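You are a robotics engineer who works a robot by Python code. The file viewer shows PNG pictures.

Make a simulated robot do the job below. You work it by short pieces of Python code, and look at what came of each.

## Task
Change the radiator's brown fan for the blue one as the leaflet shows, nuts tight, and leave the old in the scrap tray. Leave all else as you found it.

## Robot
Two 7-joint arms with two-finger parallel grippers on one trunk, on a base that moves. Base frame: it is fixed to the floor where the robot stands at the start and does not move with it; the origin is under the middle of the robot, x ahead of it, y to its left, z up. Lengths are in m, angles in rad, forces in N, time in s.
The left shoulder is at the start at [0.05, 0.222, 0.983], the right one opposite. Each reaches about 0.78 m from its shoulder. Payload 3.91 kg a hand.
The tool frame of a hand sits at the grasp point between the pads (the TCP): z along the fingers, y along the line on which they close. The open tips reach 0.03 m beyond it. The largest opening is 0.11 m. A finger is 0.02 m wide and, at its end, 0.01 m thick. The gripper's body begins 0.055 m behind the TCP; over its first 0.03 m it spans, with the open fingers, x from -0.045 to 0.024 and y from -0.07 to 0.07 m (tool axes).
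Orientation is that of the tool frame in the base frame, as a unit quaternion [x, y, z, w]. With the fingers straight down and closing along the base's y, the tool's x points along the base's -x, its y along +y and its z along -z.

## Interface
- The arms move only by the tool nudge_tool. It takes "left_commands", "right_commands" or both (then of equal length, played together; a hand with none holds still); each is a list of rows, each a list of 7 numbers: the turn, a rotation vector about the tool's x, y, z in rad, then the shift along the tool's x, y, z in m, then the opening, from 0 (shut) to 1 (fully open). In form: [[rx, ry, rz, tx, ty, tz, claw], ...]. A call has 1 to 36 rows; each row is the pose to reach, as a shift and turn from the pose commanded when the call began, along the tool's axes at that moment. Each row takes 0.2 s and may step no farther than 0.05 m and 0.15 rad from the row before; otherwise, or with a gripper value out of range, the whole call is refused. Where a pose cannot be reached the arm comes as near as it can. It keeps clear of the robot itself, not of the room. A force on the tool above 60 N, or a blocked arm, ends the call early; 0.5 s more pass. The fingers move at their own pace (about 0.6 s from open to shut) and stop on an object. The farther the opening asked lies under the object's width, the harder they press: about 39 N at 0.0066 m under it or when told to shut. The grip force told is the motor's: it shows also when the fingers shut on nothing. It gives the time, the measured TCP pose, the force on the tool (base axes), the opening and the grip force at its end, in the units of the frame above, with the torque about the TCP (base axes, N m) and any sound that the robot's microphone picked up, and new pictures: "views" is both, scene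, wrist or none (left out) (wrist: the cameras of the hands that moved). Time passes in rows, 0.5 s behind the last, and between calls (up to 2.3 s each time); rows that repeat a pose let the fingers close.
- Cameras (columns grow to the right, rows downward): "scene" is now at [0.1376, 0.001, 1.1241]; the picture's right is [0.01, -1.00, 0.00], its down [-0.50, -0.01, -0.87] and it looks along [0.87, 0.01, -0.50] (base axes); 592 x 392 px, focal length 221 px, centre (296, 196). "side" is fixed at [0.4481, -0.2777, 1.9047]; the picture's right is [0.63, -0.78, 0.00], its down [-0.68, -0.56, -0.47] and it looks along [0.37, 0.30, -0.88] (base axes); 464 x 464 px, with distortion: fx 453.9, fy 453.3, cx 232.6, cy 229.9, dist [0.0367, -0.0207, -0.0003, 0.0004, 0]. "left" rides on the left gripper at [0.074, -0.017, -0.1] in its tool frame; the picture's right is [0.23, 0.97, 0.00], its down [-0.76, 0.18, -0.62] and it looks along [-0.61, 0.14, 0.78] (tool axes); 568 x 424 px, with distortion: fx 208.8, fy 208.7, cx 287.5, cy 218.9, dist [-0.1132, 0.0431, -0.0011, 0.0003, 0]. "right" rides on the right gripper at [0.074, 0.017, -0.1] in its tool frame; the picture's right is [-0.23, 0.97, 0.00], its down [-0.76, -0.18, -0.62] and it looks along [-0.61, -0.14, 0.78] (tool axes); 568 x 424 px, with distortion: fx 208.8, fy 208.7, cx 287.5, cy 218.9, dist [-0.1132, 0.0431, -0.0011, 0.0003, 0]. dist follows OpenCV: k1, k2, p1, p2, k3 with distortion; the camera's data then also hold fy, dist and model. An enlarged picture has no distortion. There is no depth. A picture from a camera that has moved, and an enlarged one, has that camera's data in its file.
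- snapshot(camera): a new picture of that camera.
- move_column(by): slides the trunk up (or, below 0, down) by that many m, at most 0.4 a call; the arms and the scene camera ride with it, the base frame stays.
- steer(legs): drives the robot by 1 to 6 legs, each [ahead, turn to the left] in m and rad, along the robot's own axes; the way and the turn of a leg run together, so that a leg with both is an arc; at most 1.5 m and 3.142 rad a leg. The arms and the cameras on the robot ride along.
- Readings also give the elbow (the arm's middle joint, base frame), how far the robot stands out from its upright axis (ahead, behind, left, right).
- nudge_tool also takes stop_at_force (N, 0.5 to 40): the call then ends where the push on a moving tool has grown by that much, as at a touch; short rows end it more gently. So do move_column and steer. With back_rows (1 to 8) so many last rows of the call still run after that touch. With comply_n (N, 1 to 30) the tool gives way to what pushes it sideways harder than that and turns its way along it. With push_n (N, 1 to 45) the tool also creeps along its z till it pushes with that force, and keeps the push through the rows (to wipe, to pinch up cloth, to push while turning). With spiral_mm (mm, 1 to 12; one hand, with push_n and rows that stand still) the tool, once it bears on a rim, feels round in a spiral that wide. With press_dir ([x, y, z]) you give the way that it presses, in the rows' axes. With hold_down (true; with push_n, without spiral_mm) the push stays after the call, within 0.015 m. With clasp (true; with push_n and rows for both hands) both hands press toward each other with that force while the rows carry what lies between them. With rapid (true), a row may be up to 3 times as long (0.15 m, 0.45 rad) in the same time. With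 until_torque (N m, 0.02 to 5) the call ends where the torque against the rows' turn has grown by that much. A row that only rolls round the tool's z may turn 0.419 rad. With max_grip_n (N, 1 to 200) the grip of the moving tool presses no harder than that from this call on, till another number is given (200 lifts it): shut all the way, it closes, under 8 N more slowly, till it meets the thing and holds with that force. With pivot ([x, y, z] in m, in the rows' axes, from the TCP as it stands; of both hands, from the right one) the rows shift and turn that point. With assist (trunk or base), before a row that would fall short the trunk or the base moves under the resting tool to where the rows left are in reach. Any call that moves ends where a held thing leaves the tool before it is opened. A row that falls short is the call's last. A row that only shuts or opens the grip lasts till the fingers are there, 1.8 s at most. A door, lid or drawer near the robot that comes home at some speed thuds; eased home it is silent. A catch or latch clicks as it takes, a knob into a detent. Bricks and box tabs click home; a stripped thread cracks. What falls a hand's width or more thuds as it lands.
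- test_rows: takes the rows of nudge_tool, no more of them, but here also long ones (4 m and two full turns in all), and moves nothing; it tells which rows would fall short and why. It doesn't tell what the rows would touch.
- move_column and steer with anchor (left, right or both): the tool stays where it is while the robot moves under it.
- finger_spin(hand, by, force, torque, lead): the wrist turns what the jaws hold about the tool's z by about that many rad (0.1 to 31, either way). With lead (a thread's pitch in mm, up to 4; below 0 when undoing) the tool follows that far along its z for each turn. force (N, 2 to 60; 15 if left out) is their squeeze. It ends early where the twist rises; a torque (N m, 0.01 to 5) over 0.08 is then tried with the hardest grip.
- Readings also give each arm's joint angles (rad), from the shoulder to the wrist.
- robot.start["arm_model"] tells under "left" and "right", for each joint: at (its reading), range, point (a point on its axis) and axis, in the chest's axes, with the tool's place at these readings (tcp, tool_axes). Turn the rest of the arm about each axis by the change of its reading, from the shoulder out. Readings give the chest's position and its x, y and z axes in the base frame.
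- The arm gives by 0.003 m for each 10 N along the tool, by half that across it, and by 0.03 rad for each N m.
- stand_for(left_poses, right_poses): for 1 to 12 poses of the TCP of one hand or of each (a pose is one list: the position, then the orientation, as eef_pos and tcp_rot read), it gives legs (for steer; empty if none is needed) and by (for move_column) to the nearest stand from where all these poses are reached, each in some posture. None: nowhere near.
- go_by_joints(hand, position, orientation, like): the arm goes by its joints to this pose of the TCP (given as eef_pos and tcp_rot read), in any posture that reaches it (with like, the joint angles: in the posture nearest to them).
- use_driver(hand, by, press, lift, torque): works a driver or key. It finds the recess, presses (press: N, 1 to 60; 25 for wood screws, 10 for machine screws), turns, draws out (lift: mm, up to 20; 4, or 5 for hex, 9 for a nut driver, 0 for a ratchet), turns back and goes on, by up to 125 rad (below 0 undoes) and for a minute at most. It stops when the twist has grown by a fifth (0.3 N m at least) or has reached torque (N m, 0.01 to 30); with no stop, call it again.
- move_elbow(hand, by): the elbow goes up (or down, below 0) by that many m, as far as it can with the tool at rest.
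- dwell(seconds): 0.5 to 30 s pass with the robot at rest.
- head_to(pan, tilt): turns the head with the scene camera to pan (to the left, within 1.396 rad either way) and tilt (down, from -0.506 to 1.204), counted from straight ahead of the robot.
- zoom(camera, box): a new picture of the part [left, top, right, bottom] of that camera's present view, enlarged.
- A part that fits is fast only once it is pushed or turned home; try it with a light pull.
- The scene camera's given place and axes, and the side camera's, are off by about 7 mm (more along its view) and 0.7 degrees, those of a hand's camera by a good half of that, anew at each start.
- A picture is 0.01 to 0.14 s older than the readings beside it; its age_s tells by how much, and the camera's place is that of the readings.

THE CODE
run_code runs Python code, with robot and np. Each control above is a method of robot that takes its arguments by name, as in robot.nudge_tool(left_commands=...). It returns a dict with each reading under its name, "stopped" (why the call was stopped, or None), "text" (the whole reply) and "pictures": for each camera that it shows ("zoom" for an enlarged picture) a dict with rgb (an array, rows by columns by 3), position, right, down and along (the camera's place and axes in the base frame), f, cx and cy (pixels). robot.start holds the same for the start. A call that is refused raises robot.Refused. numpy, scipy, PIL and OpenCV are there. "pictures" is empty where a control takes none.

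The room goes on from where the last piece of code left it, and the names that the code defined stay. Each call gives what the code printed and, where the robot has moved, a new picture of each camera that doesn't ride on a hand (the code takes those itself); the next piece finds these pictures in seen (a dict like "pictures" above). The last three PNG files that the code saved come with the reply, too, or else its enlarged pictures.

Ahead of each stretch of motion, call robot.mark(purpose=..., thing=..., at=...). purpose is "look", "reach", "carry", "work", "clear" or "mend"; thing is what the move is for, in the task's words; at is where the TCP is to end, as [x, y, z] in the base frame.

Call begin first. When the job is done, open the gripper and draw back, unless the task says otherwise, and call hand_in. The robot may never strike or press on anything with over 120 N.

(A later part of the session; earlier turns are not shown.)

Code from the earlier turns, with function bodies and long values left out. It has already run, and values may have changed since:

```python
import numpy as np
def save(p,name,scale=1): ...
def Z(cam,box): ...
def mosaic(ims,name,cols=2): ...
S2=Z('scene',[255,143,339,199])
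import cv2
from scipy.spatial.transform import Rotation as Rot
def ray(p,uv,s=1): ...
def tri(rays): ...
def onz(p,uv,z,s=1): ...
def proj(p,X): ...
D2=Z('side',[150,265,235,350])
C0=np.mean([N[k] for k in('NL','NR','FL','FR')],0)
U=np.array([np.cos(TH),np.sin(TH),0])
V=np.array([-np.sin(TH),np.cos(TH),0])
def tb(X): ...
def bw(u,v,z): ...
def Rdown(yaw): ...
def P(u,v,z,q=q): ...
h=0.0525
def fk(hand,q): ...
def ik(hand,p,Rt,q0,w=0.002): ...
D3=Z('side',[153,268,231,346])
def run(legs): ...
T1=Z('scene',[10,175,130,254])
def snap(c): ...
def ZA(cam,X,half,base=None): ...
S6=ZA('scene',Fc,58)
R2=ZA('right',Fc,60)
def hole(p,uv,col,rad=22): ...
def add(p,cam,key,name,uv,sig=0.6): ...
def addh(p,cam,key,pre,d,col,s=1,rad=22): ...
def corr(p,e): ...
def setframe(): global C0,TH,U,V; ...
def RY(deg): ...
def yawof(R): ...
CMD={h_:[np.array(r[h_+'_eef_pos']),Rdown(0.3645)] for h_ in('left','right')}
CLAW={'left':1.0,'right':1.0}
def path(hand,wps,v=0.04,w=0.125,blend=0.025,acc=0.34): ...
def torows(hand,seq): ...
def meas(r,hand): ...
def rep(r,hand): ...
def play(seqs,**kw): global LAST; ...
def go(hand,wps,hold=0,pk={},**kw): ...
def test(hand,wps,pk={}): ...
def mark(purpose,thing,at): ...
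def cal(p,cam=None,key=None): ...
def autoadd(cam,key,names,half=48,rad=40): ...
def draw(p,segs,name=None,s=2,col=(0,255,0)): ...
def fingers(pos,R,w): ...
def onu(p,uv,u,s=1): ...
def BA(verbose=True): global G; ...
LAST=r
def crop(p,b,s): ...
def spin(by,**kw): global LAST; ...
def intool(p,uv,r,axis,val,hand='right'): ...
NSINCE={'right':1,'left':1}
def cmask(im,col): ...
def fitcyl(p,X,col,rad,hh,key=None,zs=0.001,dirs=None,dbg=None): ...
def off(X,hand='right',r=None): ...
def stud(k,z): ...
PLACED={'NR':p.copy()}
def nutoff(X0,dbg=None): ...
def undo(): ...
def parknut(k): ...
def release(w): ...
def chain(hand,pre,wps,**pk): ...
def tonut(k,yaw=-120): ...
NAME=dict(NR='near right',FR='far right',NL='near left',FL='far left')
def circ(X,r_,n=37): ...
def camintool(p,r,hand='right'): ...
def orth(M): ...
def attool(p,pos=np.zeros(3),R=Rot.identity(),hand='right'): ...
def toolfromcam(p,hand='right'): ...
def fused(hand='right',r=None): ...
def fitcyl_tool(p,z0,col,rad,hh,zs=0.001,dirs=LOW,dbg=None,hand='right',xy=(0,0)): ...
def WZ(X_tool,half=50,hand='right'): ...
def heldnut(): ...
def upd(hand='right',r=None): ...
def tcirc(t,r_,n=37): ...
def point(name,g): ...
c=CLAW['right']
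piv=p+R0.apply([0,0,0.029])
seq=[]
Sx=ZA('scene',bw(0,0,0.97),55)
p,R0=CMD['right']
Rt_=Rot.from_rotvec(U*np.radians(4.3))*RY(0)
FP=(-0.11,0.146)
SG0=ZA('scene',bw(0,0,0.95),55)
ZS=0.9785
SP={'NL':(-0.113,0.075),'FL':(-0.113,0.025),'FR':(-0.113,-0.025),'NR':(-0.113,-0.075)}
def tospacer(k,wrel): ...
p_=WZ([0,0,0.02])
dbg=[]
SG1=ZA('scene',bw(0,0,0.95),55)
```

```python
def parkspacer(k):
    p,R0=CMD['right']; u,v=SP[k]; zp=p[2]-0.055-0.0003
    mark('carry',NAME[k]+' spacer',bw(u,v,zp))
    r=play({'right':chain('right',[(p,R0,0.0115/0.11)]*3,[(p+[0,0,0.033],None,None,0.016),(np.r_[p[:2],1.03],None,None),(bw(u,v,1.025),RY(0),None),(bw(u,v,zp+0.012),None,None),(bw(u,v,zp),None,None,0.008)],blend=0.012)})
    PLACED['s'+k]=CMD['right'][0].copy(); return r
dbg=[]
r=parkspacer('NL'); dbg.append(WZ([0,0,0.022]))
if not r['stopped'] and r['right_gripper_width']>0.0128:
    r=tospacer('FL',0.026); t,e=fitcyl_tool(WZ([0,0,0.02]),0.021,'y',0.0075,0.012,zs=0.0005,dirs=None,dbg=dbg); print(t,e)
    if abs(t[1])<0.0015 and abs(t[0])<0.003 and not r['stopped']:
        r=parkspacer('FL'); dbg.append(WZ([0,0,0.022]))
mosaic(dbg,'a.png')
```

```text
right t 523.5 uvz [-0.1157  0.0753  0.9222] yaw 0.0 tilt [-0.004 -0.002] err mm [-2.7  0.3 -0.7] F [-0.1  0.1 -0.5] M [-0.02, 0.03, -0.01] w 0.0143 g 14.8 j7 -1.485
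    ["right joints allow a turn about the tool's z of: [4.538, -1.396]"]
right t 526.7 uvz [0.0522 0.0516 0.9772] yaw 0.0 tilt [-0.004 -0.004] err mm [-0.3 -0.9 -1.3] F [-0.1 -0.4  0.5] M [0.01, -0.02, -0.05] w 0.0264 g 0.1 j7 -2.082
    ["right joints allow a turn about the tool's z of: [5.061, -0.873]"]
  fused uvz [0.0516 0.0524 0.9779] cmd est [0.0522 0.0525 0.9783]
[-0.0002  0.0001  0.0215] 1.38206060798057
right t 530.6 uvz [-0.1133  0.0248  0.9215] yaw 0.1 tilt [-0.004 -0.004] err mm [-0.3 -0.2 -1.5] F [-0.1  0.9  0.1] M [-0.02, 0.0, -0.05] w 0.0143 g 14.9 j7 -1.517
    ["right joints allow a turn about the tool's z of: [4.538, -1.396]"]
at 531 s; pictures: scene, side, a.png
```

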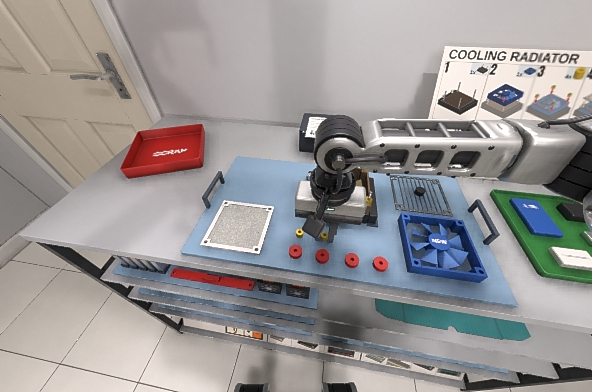

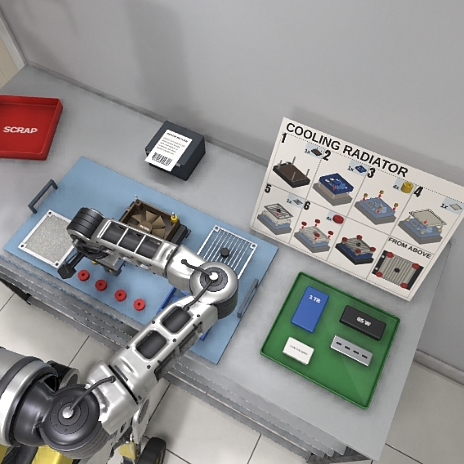

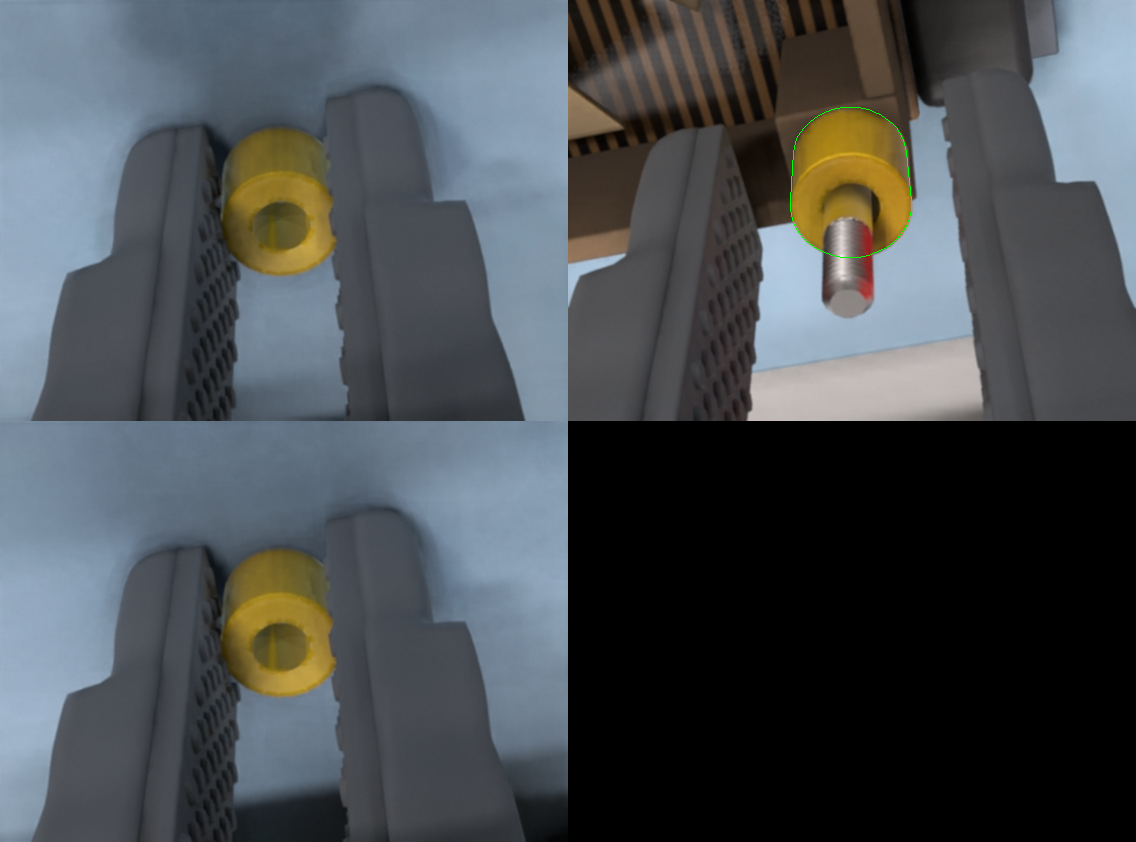

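```python
dbg=[]
for k in ('FR','NR'):
    r=tospacer(k,0.026); t,e=fitcyl_tool(WZ([0,0,0.02]),0.021,'y',0.0075,0.012,zs=0.0005,dirs=None,dbg=dbg); print(t,e)
    if not(abs(t[1])<0.0015 and abs(t[0])<0.003 and not r['stopped']): break
    r=parkspacer(k); dbg.append(WZ([0,0,0.022]))
    if r['stopped'] or r['right_gripper_width']<0.0128: break
mosaic(dbg,'a.png')
SG2=ZA('scene',bw(0,0,0.95),55); DG2=ZA('side',bw(0,0,0.95),42); mosaic([SG2,DG2],'b.png')
```

```text
right t 533.8 uvz [ 0.0521 -0.0519  0.9782] yaw 0.0 tilt [-0.004 -0.002] err mm [-0.4  0.6 -0.3] F [0.9 0.8 1.2] M [-0.04, 0.01, 0.02] w 0.0263 g 0.0 j7 -2.145
    ["right joints allow a turn about the tool's z of: [5.061, -0.698]"]
  fused uvz [ 0.052  -0.0517  0.9786] cmd est [ 0.0524 -0.0522  0.9785]
[-0.0005 -0.0003  0.0218] 1.2813911033446888
right t 537.5 uvz [-0.1134 -0.0259  0.9232] yaw 0.0 tilt [-0.002 -0.002] err mm [-0.4 -0.9 -0. ] F [-1.3 -0.7  1.5] M [-0.01, 0.01, -0.03] w 0.0141 g 15.2 j7 -1.578
    ["right joints allow a turn about the tool's z of: [4.538, -1.396]"]
right t 540.4 uvz [-0.0512 -0.0524  0.9777] yaw 0.0 tilt [0. 0.] err mm [ 1.3  0.1 -0.8] F [-0.   0.4 -0.3] M [0.04, 0.0, 0.0] w 0.0263 g 0.1 j7 -1.813
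    ["right joints allow a turn about the tool's z of: [4.712, -1.047]"]
  fused uvz [-0.0516 -0.0517  0.9781] cmd est [-0.0522 -0.0522  0.9784]
[0.0004 0.0006 0.0206] 1.719961625377978
right t 543.8 uvz [-0.1121 -0.0756  0.9237] yaw 0.0 tilt [0. 0.] err mm [ 0.9 -0.6  0.6] F [ 0.4 -0.3  0.7] M [0.01, 0.01, 0.01] w 0.0143 g 15.5 j7 -1.67
    ["right joints allow a turn about the tool's z of: [4.712, -1.222]"]
at 544 s; pictures: scene, side, a.png, b.png
```

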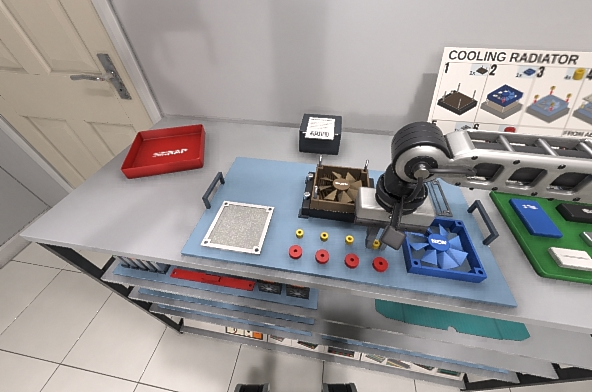

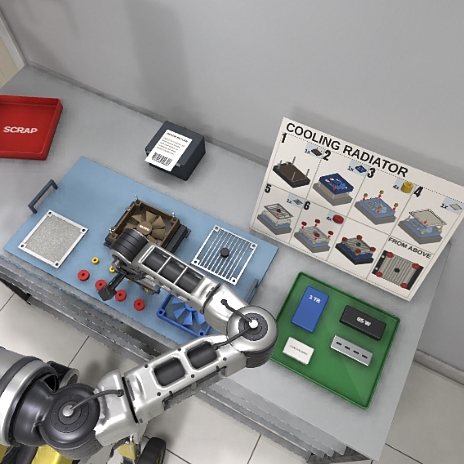

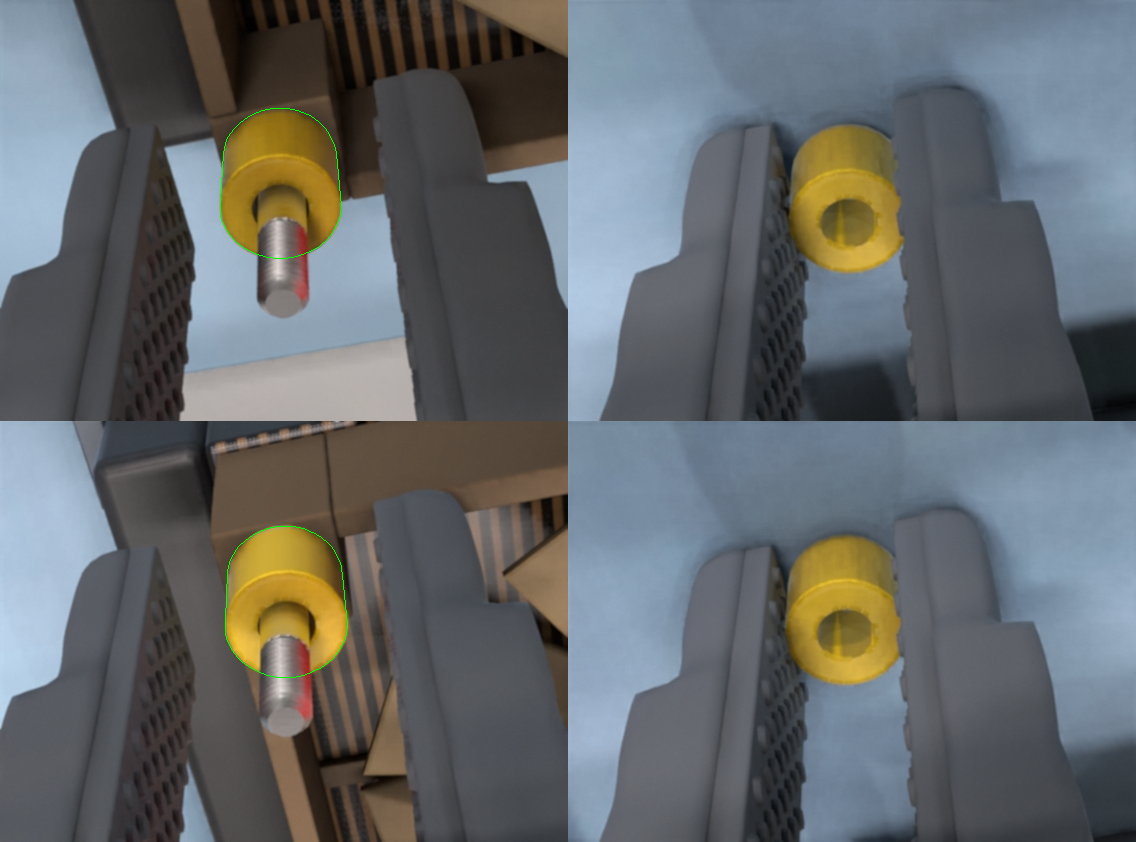

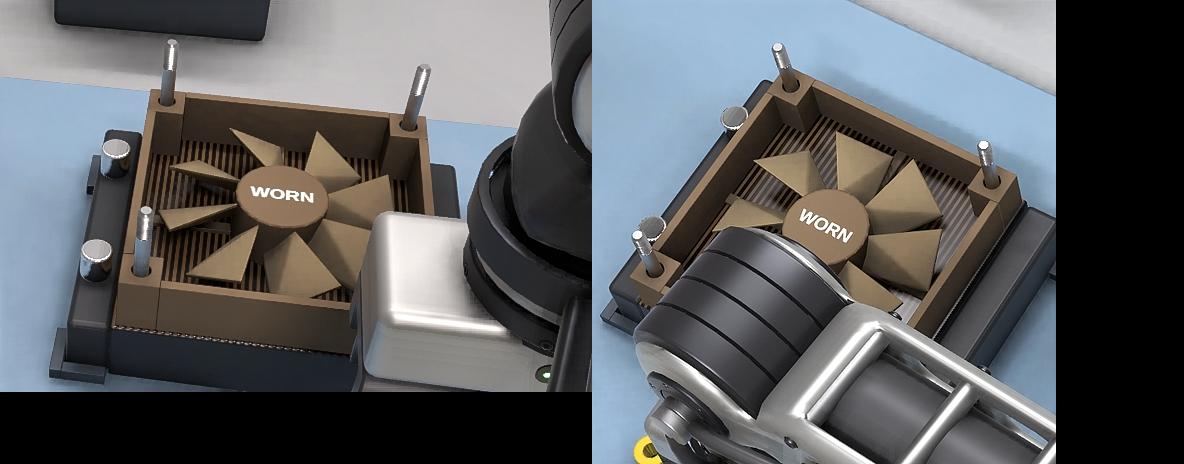

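```python
cS6=cal(S6,'scene','s2'); cD2=cal(D2,'side'); cR2=cal(R2,'right','r2'); cS2=cal(S2,'scene','s0')
fb=tb([G['fx'],G['fy'],G['zf']]); print(fb)
def rel(X): q=tb(X)-fb; return np.r_[q*1000,np.hypot(*q[:2])*1000,np.degrees(np.arctan2(q[1],q[0]))].round(1)
for nm,a,b in [('A1',(877-592,104),(239,98)),('A2',(927-592,161),(297,121)),('B1',(979-592,164),(321,128)),('C1',(1027-592,255),(354,208)),('C2',(989-592,321),(341,273)),('D1',(985-592,320),(318,290)),('E1',(868-592,315),(231,329)),('F1',(761-592,241),(147,293)),('G1',(729-592,153),(115,211)),('H1',(779-592,100),(154,134)),('H2',(822-592,114),(207,115)),('hub',(877-592,196),(234,206))]:
    X,e=tri([ray(cS6,a),ray(cD2,b)]); print(nm,rel(X),e)
def rectify(p,c,z,half=0.07,s=6000):
    n=int(2*half*s); g=(np.arange(n)+.5)/s-half; vv,uu=np.meshgrid(-g,-g)
    X=C0+(c[0]+uu.ravel())[:,None]*U+(c[1]+vv.ravel())[:,None]*V; X[:,2]=z
    m=(proj(p,X)-0.5).reshape(n,n,2).astype(np.float32); im=cv2.remap(np.asarray(p['rgb']),m[...,0],m[...,1],cv2.INTER_CUBIC)
    for t in np.arange(-0.06,0.0601,0.01):
        k=int(round((half-t)*s)); im[k,::6]=(0,255,0); im[::6,k]=(0,255,0)
    return im
mosaic([rectify(cal(D3,'side'),fb,G['zf']),rectify(cR2,fb,G['zf'])],'a.png')
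mosaic([rectify(cal(DG2),(0,0),G['zf']+0.03),rectify(cal(SG0),(0,0),G['zf']+0.03)],'b.png')
```

```text
[-0.1002 -0.1901  0.9149]
A1 [27.1 10.2 28.8 28.9 20.7] [0.0075, 0.0075]
A2 [ 29.2 -14.    7.3  32.4 -25.6] [0.0146, 0.0146]
B1 [ 27.  -26.8  14.8  38.1 -44.8] [0.0165, 0.0165]
C1 [  9.1 -50.  -10.7  50.9 -79.7] [0.0174, 0.0174]
C2 [ -5.6 -50.6 -42.7  50.9 -96.3] [0.0129, 0.0129]
D1 [ -14.2  -45.1  -36.1   47.3 -107.4] [0.0087, 0.0087]
E1 [ -29.4  -11.9  -45.5   31.8 -158. ] [0.0067, 0.0067]
F1 [-28.5  28.7 -23.2  40.4 134.8] [0.0172, 0.0172]
G1 [-13.8  49.8  10.2  51.6 105.5] [0.0157, 0.0157]
H1 [ 8.8 41.  28.9 41.9 77.9] [0.0056, 0.0056]
H2 [21.9 23.7 19.  32.3 47.2] [0.0024, 0.0024]
hub [ 0.4  0.2 -0.9  0.4 33.3] [0.0001, 0.0001]
at 544 s; pictures: a.png, b.png
```

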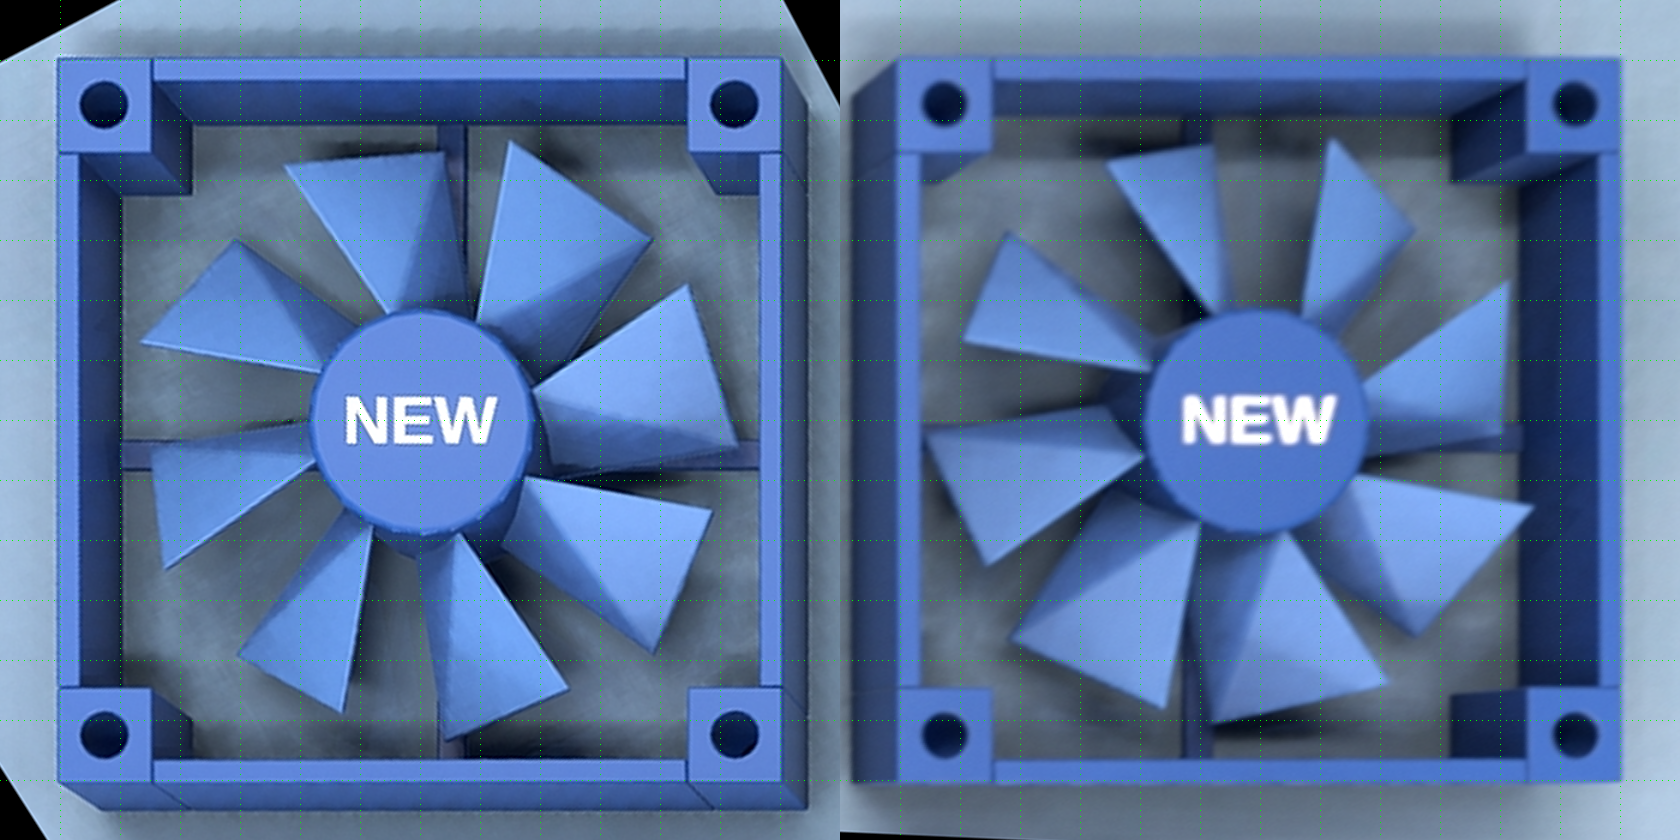

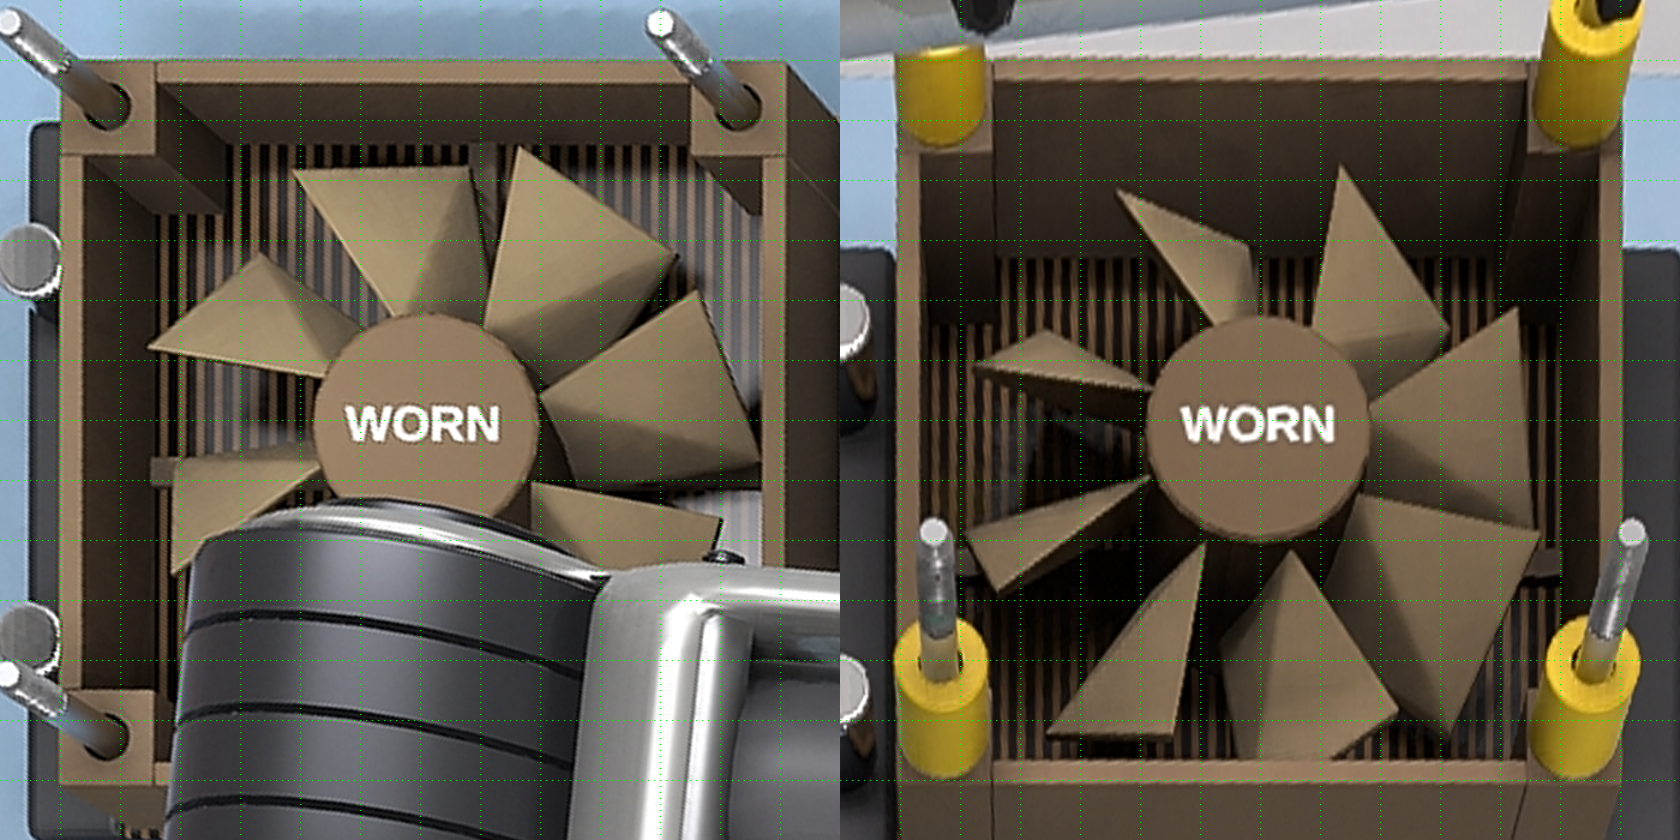

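```python
T2=ZA('scene',bw(0.12,0.5,0.9),55); T3=ZA('left',bw(0.12,0.5,0.9),55)
cT=cal(T1,'scene','s1')
tc={k:tb(onz(cT,uv,0.9135,1.5)) for k,uv in dict(NL=(52,408),NR=(716,243),FR=(731,75),FL=(195,188)).items()}; print(tc)
mosaic([T2,T3],'a.png')
pl,Rl=fused('left'); CMD['left']=[pl,Rl]; print(tb(pl),yawof(Rl), LAST['left_joint angles'],LAST['chest position'])
for yaw,pt in ((90,(-0.058,0)),(0,(0,0.058))):
    try: test('left',[(bw(pt[0],pt[1],1.06),RY(yaw),0.02),(bw(pt[0],pt[1],0.967),None,None)])
    except Exception as e: print(e)
ch=np.array(LAST['chest position']); CA=np.array(LAST['chest axes'])
def ikw(hand,p,R,q0): 
    return ik(hand,CA@(p-ch),CA@R.as_matrix(),np.array(q0,float))
for yaw,j7 in((90,-2.5),(-90,0.6)):
    for u,v,z,dy in((-0.058,0,1.06,0),(-0.058,0,0.967,0),(0.052,0.475,1.0,25),(0.052,0.475,0.935,25)):
        q,e=ikw('left',bw(u,v,z),RY(yaw+dy),[1.8,0.2,1.7,1.3,1.3,1.5,j7]); print(yaw,u,v,z,q.round(2),round(e,4))
```

```text
{'NL': array([-0.0013,  0.5648,  0.9135]), 'NR': array([0.076 , 0.3827, 0.9135]), 'FR': array([0.2505, 0.4605, 0.9135]), 'FL': array([0.1732, 0.641 , 0.9135])}
[-0.252   0.3444  1.3363] 9.977797350798284 [-0.023, 2.426, 0.71, 1.574, -0.595, 1.991, -2.569] [0.2269, 0.1364, 1.1608]
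left hand would fall short: row 8, 9, 10, 11, 12, 13, 14, 15, 16, 17, 18 (row 8: joint 2 at its end (1 is at the shoulder); short by 0.032 m and 0.087 rad; another posture of the arm reaches the last pose; with assist the robot looks for a place from which the rows are in reach)
left hand would fall short: row 8, 9, 10, 11, 12, 13, 14, 15, 16, 17, 18 (row 8: joint 2 at its end (1 is at the shoulder); short by 0.02 m and 0.0 rad; another posture of the arm reaches the last pose; with assist the robot looks for a place from which the rows are in reach)
90 -0.058 0 1.06 [ 1.78 -0.4   2.57  0.03  0.87  1.89 -1.31] 0.1566
90 -0.058 0 0.967 [ 1.56 -0.4   2.57  0.03  0.79  1.71 -1.35] 0.1625
90 0.052 0.475 1.0 [ 1.65  0.02  1.69  0.42  1.43  1.59 -1.75] 0.0
90 0.052 0.475 0.935 [ 1.52  0.03  1.64  0.41  1.53  1.5  -1.75] 0.0
-90 -0.058 0 1.06 [ 1.78 -0.4   2.57  0.03  0.87  1.89  1.84] 0.1567
-90 -0.058 0 0.967 [ 1.56 -0.4   2.57  0.03  0.79  1.71  1.79] 0.1625
-90 0.052 0.475 1.0 [1.65 0.02 1.68 0.42 1.44 1.59 1.39] 0.0
-90 0.052 0.475 0.935 [1.52 0.03 1.64 0.41 1.53 1.5  1.4 ] 0.0
at 544 s; pictures: scene, side, a.png
```

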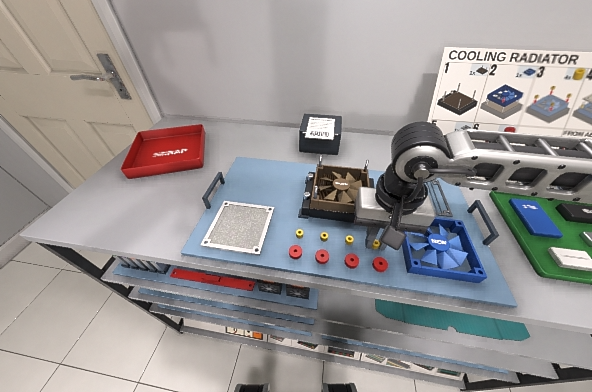

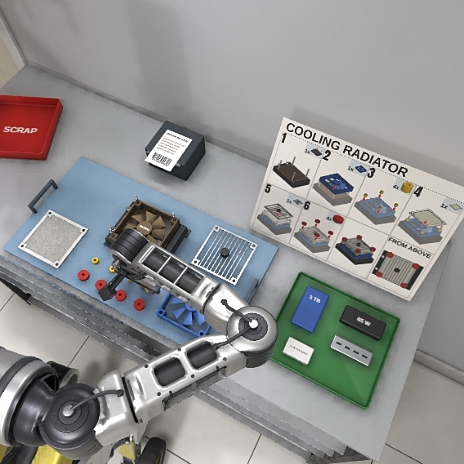

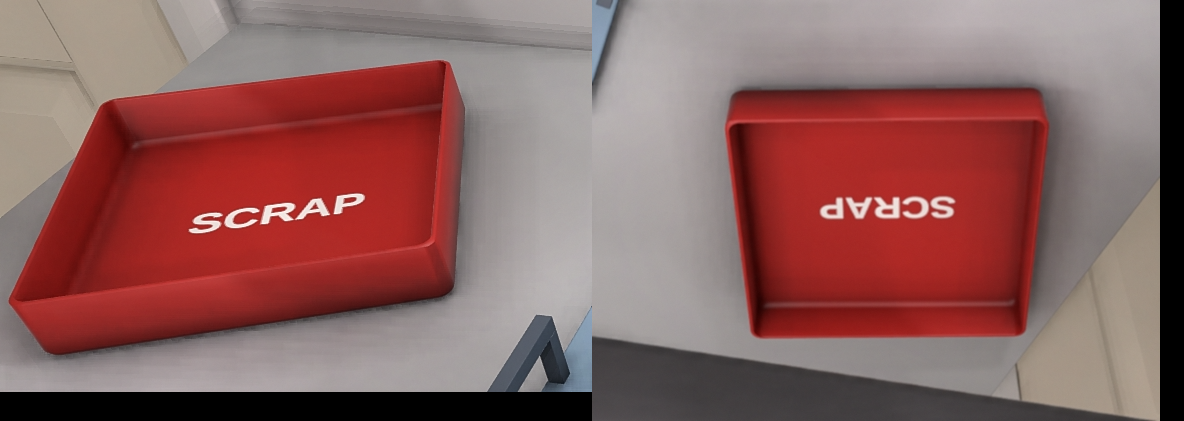

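```python
for yaw in(90,0):
    for u,v,z,dy in((-0.058,0,1.06,0),(-0.058,0,0.967,0),(0,0.058,1.06,0),(0.052,0.475,1.0,25),(0.06,0.48,0.935,25)):
        q,e=ikw('left',bw(u,v,z),RY(yaw+dy),[1.8,0.2,-1.7,1.3,-1.3,1.5,-2.2+np.radians(yaw)]); print(yaw,u,v,z,q.round(2),round(e,4))
q0=np.array(LAST['left_joint angles'])
for tgt_ in ((-0.058,0.02,1.08),(-0.1,0.2,1.12),(-0.15,0.4,1.15)):
    q1,e=ikw('left',bw(*tgt_),RY(90),[1.8,0.2,-1.7,1.3,-1.3,1.5,-0.6]); print(tgt_,q1.round(2))
    a=ch+CA.T@fk('left',q0)[0]; b=bw(*tgt_)
    for s_ in np.linspace(0,1,9):
        t,Rm_,pts_,_=fk('left',q0+s_*(q1-q0)); X=ch+CA.T@t; d=(b-a)/np.linalg.norm(b-a); f=np.clip((X-a)@d,0,np.linalg.norm(b-a))
        print('  ',tb(X).round(2),'dev',round(np.linalg.norm(X-a-f*d),2),'elbow',tb(ch+CA.T@pts_[3]).round(2),'z',Rm_[:,2].round(2))
cT2=cal(T2); cT3=cal(T3)
for k,a,b in (('NL',(11,299),(1047-592,122)),('NR',(437,242),(728-592,122)),('FR',(446,60),(754-592,335)),('FL',(103,102),(1025-592,335)),('label',(277,214),(887-592,208))):
    X,e=tri([ray(cT2,a),ray(cT3,b)]); print(k,tb(X),e)
```

```text
90 -0.058 0 1.06 [ 1.92 -0.09 -1.73  1.25 -1.18  1.51 -0.45] 0.0
90 -0.058 0 0.967 [ 1.69 -0.08 -1.74  1.3  -1.41  1.43 -0.39] 0.0
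90 0 0.058 1.06 [ 1.88 -0.03 -1.76  1.06 -1.21  1.56 -0.69] 0.0
90 0.052 0.475 1.0 [ 1.64  0.43 -1.66  0.42 -1.49  1.61 -1.32] 0.0001
90 0.06 0.48 0.935 [ 1.51  0.3  -1.55  0.15 -1.58  1.5  -1.46] 0.0032
0 -0.058 0 1.06 [ 1.91 -0.09 -1.71  1.24 -1.2   1.53 -2.02] 0.0
0 -0.058 0 0.967 [ 1.68 -0.08 -1.73  1.3  -1.41  1.44 -1.96] 0.0
0 0 0.058 1.06 [ 1.86 -0.03 -1.73  1.06 -1.24  1.57 -2.25] 0.0
0 0.052 0.475 1.0 [ 1.64  0.43 -1.64  0.42 -1.51  1.61 -2.89] 0.0001
0 0.06 0.48 0.935 [ 1.51  0.33 -1.56  0.21 -1.57  1.5  -3.  ] 0.0036
(-0.058, 0.02, 1.08) [ 1.98 -0.03 -1.74  1.28 -1.13  1.52 -0.48]
   [-0.25  0.35  1.34] dev 0.0 elbow [-0.49  0.43  1.39] z [-0. -0. -1.]
   [-0.27  0.45  1.31] dev 0.11 elbow [-0.54  0.49  1.32] z [ 0.14 -0.3  -0.94]
   [-0.26  0.51  1.24] dev 0.18 elbow [-0.55  0.53  1.23] z [ 0.21 -0.55 -0.81]
   [-0.21  0.5   1.17] dev 0.23 elbow [-0.5   0.55  1.16] z [ 0.16 -0.74 -0.65]
   [-0.14  0.43  1.12] dev 0.23 elbow [-0.42  0.54  1.11] z [ 0.02 -0.83 -0.55]
   [-0.07  0.32  1.11] dev 0.19 elbow [-0.33  0.5   1.11] z [-0.17 -0.8  -0.57]
   [-0.05  0.19  1.11] dev 0.11 elbow [-0.25  0.44  1.15] z [-0.3  -0.64 -0.71]
   [-0.05  0.08  1.1 ] dev 0.04 elbow [-0.21  0.36  1.21] z [-0.26 -0.35 -0.9 ]
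   [-0.06  0.02  1.08] dev 0.0 elbow [-0.21  0.27  1.28] z [ 0. -0. -1.]
(-0.1, 0.2, 1.12) [ 2.13  0.55 -1.8   1.72 -1.09  1.58 -0.63]
   [-0.25  0.35  1.34] dev 0.0 elbow [-0.49  0.43  1.39] z [-0. -0. -1.]
   [-0.28  0.43  1.32] dev 0.09 elbow [-0.55  0.48  1.34] z [ 0.11 -0.2  -0.97]
   [-0.29  0.48  1.26] dev 0.16 elbow [-0.57  0.51  1.27] z [ 0.18 -0.41 -0.9 ]
   [-0.26  0.49  1.2 ] dev 0.2 elbow [-0.55  0.54  1.2 ] z [ 0.17 -0.57 -0.8 ]
   [-0.21  0.45  1.16] dev 0.19 elbow [-0.49  0.55  1.16] z [ 0.08 -0.67 -0.74]
   [-0.16  0.38  1.14] dev 0.14 elbow [-0.42  0.54  1.15] z [-0.04 -0.67 -0.74]
   [-0.12  0.3   1.13] dev 0.08 elbow [-0.35  0.52  1.17] z [-0.14 -0.55 -0.82]
   [-0.11  0.23  1.13] dev 0.02 elbow [-0.3   0.48  1.23] z [-0.13 -0.32 -0.94]
   [-0.1   0.2   1.12] dev 0.0 elbow [-0.28  0.42  1.3 ] z [ 0. -0. -1.]
(-0.15, 0.4, 1.15) [ 2.25  1.07 -1.84  1.75 -1.2   1.84 -1.06]
   [-0.25  0.35  1.34] dev 0.0 elbow [-0.49  0.43  1.39] z [-0. -0. -1.]
   [-0.29  0.43  1.32] dev 0.09 elbow [-0.55  0.46  1.35] z [ 0.1  -0.12 -0.99]
   [-0.32  0.49  1.28] dev 0.15 elbow [-0.59  0.49  1.3 ] z [ 0.16 -0.25 -0.95]
   [-0.31  0.51  1.23] dev 0.18 elbow [-0.59  0.51  1.24] z [ 0.17 -0.38 -0.91]
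   [-0.28  0.51  1.18] dev 0.17 elbow [-0.56  0.53  1.19] z [ 0.13 -0.47 -0.87]
   [-0.24  0.49  1.15] dev 0.12 elbow [-0.52  0.54  1.17] z [ 0.06 -0.49 -0.87]
   [-0.2   0.45  1.13] dev 0.07 elbow [-0.47  0.55  1.18] z [-0.01 -0.42 -0.91]
   [-0.17  0.42  1.14] dev 0.03 elbow [-0.43  0.54  1.21] z [-0.04 -0.25 -0.97]
   [-0.15  0.4   1.15] dev 0.0 elbow [-0.4   0.52  1.26] z [ 0. -0. -1.]
NL [-0.0015  0.5653  0.9129] [0.0004, 0.0004]
NR [0.0784 0.3848 0.9097] [0.0011, 0.0011]
FR [0.2511 0.4622 0.9143] [0.0001, 0.0001]
FL [0.1769 0.646  0.9109] [0.0003, 0.0003]
label [0.1253 0.5142 0.8819] [0.0009, 0.0009]
at 544 s; pictures: none, as the robot has not moved
```

```python
p=CMD['right'][0]; q=tb(p); BW=(fb[0]-0.001+0.002,fb[1]-0.0583)
mark('reach','blue fan',bw(*BW,0.9365))
r=play({'right':chain('right',release(0.026),[(p+[0,0,0.025],None,None),(bw(q[0],q[1]-0.01,0.985),RY(0),0.022),(bw(*BW,0.985),RY(0),0.0105),(bw(*BW,0.952),None,None,0.02)],blend=0.02)}); upd()
tg=bw(-0.0583,-0.001,1.075); q1,e=ikw('left',tg,RY(90),[1.8,0.2,-1.7,1.3,-1.3,1.5,-0.6])
mark('reach','brown fan',bw(-0.0583,-0.001,0.967))
try:
    r=robot.go_by_joints(hand='left',position=[float(x) for x in tg],orientation=[float(x) for x in RY(90).as_quat()],like=[float(x) for x in q1])
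    LAST=r; CMD['left']=[tg,RY(90)]; rep(r,'left'); print(r['left_joint angles'],r['chest position'])
except robot.Refused as e: print('refused',e)
mosaic([snap('left'),snap('right')],'a.png')
```

```text
right t 547.0 uvz [-0.0997 -0.2488  0.9522] yaw 0.2 tilt [ 0.004 -0.   ] err mm [-0.5 -0.4  0.2] F [-0.5 -0.3  0.2] M [-0.02, 0.0, -0.02] w 0.0108 g 0.0 j7 -2.225
    ["right joints allow a turn about the tool's z of: [5.236, -0.698]"]
  fused uvz [-0.1    -0.2486  0.9523] cmd est [-0.0995 -0.2485  0.9521]
refused it found no way there; nothing moved
at 547 s; pictures: scene, side, a.png
```

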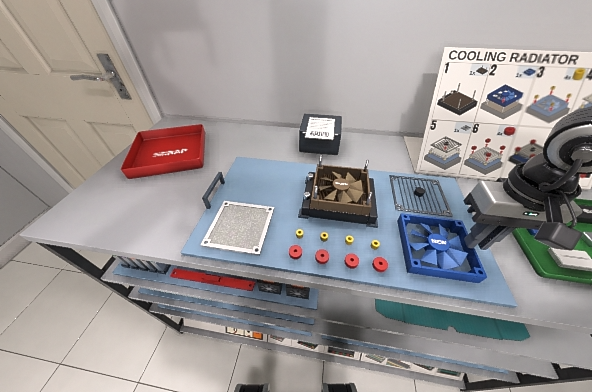

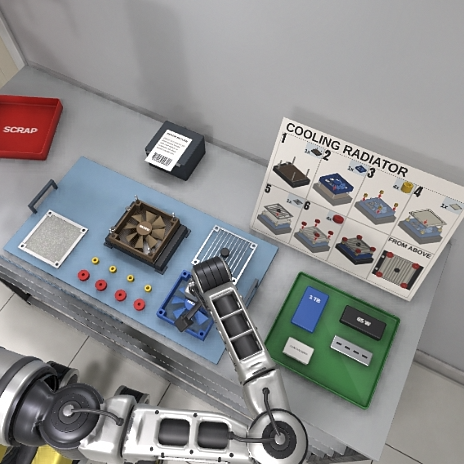

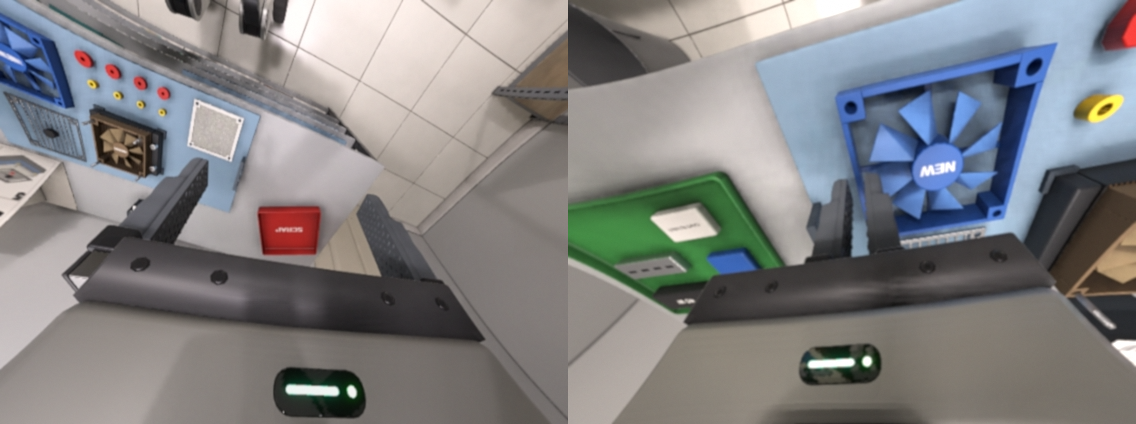

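```python
q0=np.array(LAST['left_joint angles']); a=ch+CA.T@fk('left',q0)[0]; cand=[]
for u in(-0.18,-0.13,-0.08):
  for v in(0.1,0.18,0.26):
    for z in(1.08,1.14):
        b=bw(u,v,z); q1,e=ikw('left',b,RY(90),[1.9,0.4,-1.7,1.5,-1.2,1.5,-0.6]); d=(b-a)/np.linalg.norm(b-a); dev=0;zm=9
        for s_ in np.linspace(0,1,13):
            X=ch+CA.T@fk('left',q0+s_*(q1-q0))[0]; f=np.clip((X-a)@d,0,np.linalg.norm(b-a)); dev=max(dev,np.linalg.norm(X-a-f*d)); zm=min(zm,X[2])
        cand.append((u,v,z,dev,z-zm,q1)); print(u,v,z,round(dev,3),round(z-zm,3),q1.round(2))
```

```text
-0.18 0.1 1.08 0.178 0.0 [ 2.09  0.37 -1.71  1.99 -1.1   1.44 -0.19]
-0.18 0.1 1.14 0.164 0.0 [ 2.22  0.36 -1.67  1.89 -0.95  1.53 -0.27]
-0.18 0.18 1.08 0.176 0.0 [ 2.09  0.64 -1.74  2.09 -1.14  1.5  -0.34]
-0.18 0.18 1.14 0.167 0.0 [ 2.23  0.62 -1.71  1.99 -0.99  1.59 -0.41]
-0.18 0.26 1.08 0.174 0.0 [ 2.08  0.9  -1.76  2.12 -1.19  1.6  -0.55]
-0.18 0.26 1.14 0.173 0.0 [ 2.24  0.86 -1.75  2.02 -1.04  1.68 -0.6 ]
-0.13 0.1 1.08 0.196 0.0 [ 2.06  0.32 -1.75  1.79 -1.12  1.46 -0.34]
-0.13 0.1 1.14 0.183 0.0 [ 2.19  0.3  -1.73  1.7  -0.98  1.54 -0.41]
-0.13 0.18 1.08 0.192 0.0 [ 2.06  0.56 -1.77  1.89 -1.16  1.51 -0.47]
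-0.13 0.18 1.14 0.184 0.0 [ 2.2   0.54 -1.77  1.8  -1.02  1.59 -0.53]
-0.13 0.26 1.08 0.19 0.0 [ 2.05  0.79 -1.79  1.92 -1.21  1.58 -0.65]
-0.13 0.26 1.14 0.188 0.0 [ 2.2   0.75 -1.8   1.82 -1.08  1.66 -0.71]
-0.08 0.1 1.08 0.215 0.0 [ 2.02  0.25 -1.77  1.57 -1.14  1.49 -0.48]
-0.08 0.1 1.14 0.204 0.0 [ 2.15  0.22 -1.77  1.47 -1.01  1.57 -0.55]
-0.08 0.18 1.08 0.21 0.0 [ 2.02  0.47 -1.8   1.67 -1.17  1.52 -0.6 ]
-0.08 0.18 1.14 0.203 0.0 [ 2.16  0.44 -1.81  1.58 -1.04  1.6  -0.66]
-0.08 0.26 1.08 0.206 0.0 [ 2.02  0.68 -1.82  1.7  -1.22  1.57 -0.77]
-0.08 0.26 1.14 0.205 0.008 [ 2.16  0.63 -1.84  1.6  -1.1   1.65 -0.82]
at 547 s; pictures: none, as the robot has not moved
```

```python
ok=False
for u,v,z in((-0.13,0.1,1.14),(-0.18,0.1,1.14),(-0.18,0.18,1.14)):
    tg=bw(u,v,z); q1=[c[5] for c in cand if c[:3]==(u,v,z)][0]
    try:
        r=robot.go_by_joints(hand='left',position=[float(x) for x in tg],orientation=[float(x) for x in RY(90).as_quat()],like=[float(x) for x in q1])
        LAST=r; CMD['left']=[tg,RY(90)]; rep(r,'left'); print(r['left_joint angles'],r['chest position']); ok=not r['stopped']; break
    except robot.Refused as e: print('refused',e)
if ok:
    NSINCE['left']=2; upd('left')
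    r=go('left',[(bw(-0.0583,-0.001,1.04),RY(90),0.012),(bw(-0.0583,-0.001,0.984),None,0.0105,0.03)],pk=dict(blend=0.04)); upd('left'); print(r['left_joint angles'])
save(snap('left'),'a.png',2); SL=ZA('scene',bw(0,0,0.95),55); save(SL,'b.png',2)
```

```text
refused it found no way there; nothing moved
refused it found no way there; nothing moved
refused it found no way there; nothing moved
at 547 s; pictures: scene, side, a.png, b.png
```

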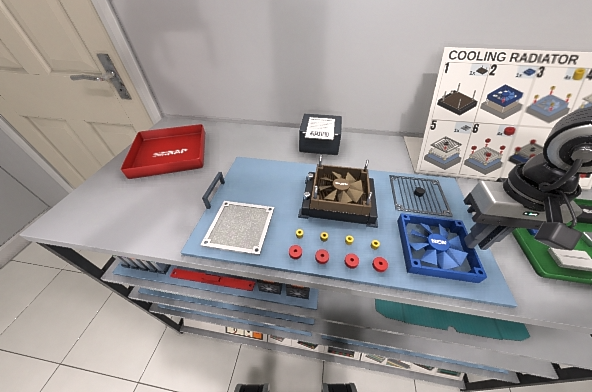

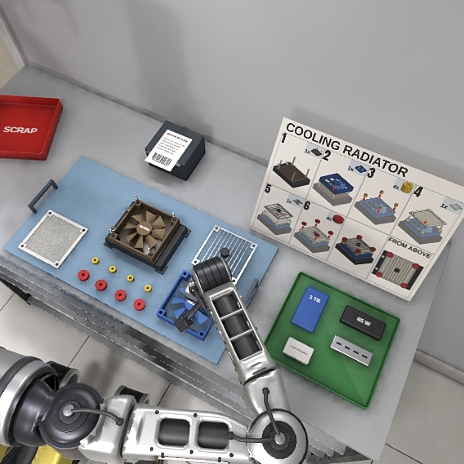

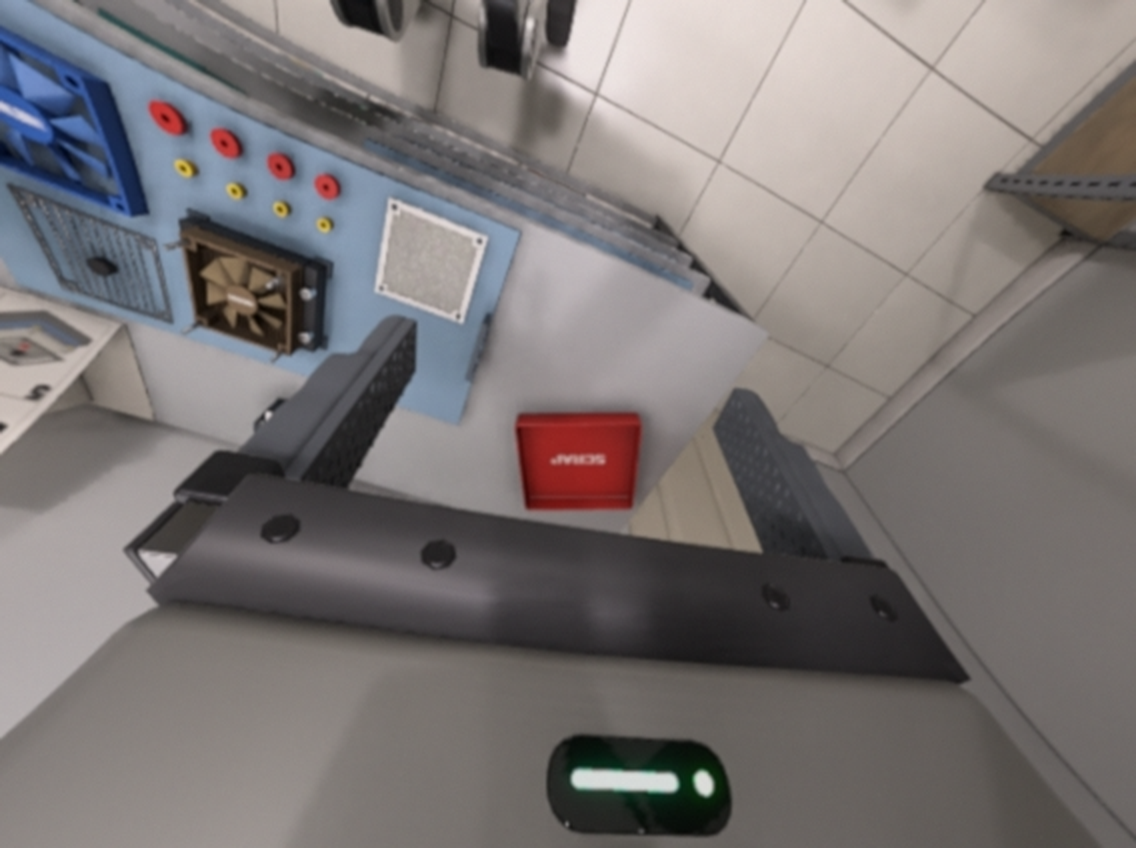

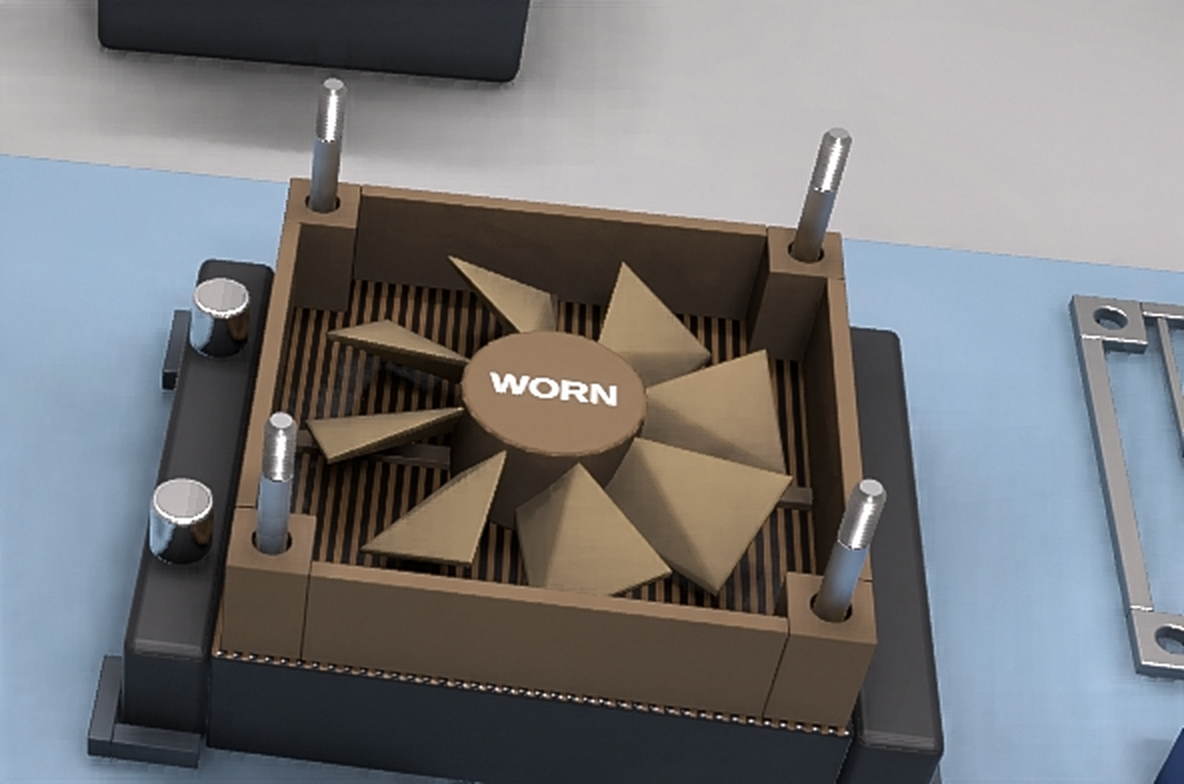

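```python
def gbj(hand,tg,R,like=None):
    global LAST
    try:
        kw={} if like is None else dict(like=[float(x) for x in like])
        r=robot.go_by_joints(hand=hand,position=[float(x) for x in tg],orientation=[float(x) for x in R.as_quat()],**kw)
    except robot.Refused as e: print('refused',tb(tg),round(yawof(R)),like is not None,e); return None
    LAST=r; CMD[hand]=[np.array(tg),R]; rep(r,hand); print(r[hand+'_joint angles'],r['chest position']); return r
r=None
for u,v,z,yaw in ((-0.0583,-0.001,1.075,90),(-0.1,0.06,1.12,90),(-0.13,0.1,1.14,45),(-0.13,0.1,1.14,0)):
    r=gbj('left',bw(u,v,z),RY(yaw))
    if r: break
```

```text
refused [-0.0583 -0.001   1.075 ] 90 False it found no way there; nothing moved
refused [-0.1   0.06  1.12] 90 False it found no way there; nothing moved
refused [-0.13  0.1   1.14] 45 False it found no way there; nothing moved
refused [-0.13  0.1   1.14] 0 False it found no way there; nothing moved
at 547 s; pictures: scene, side
```

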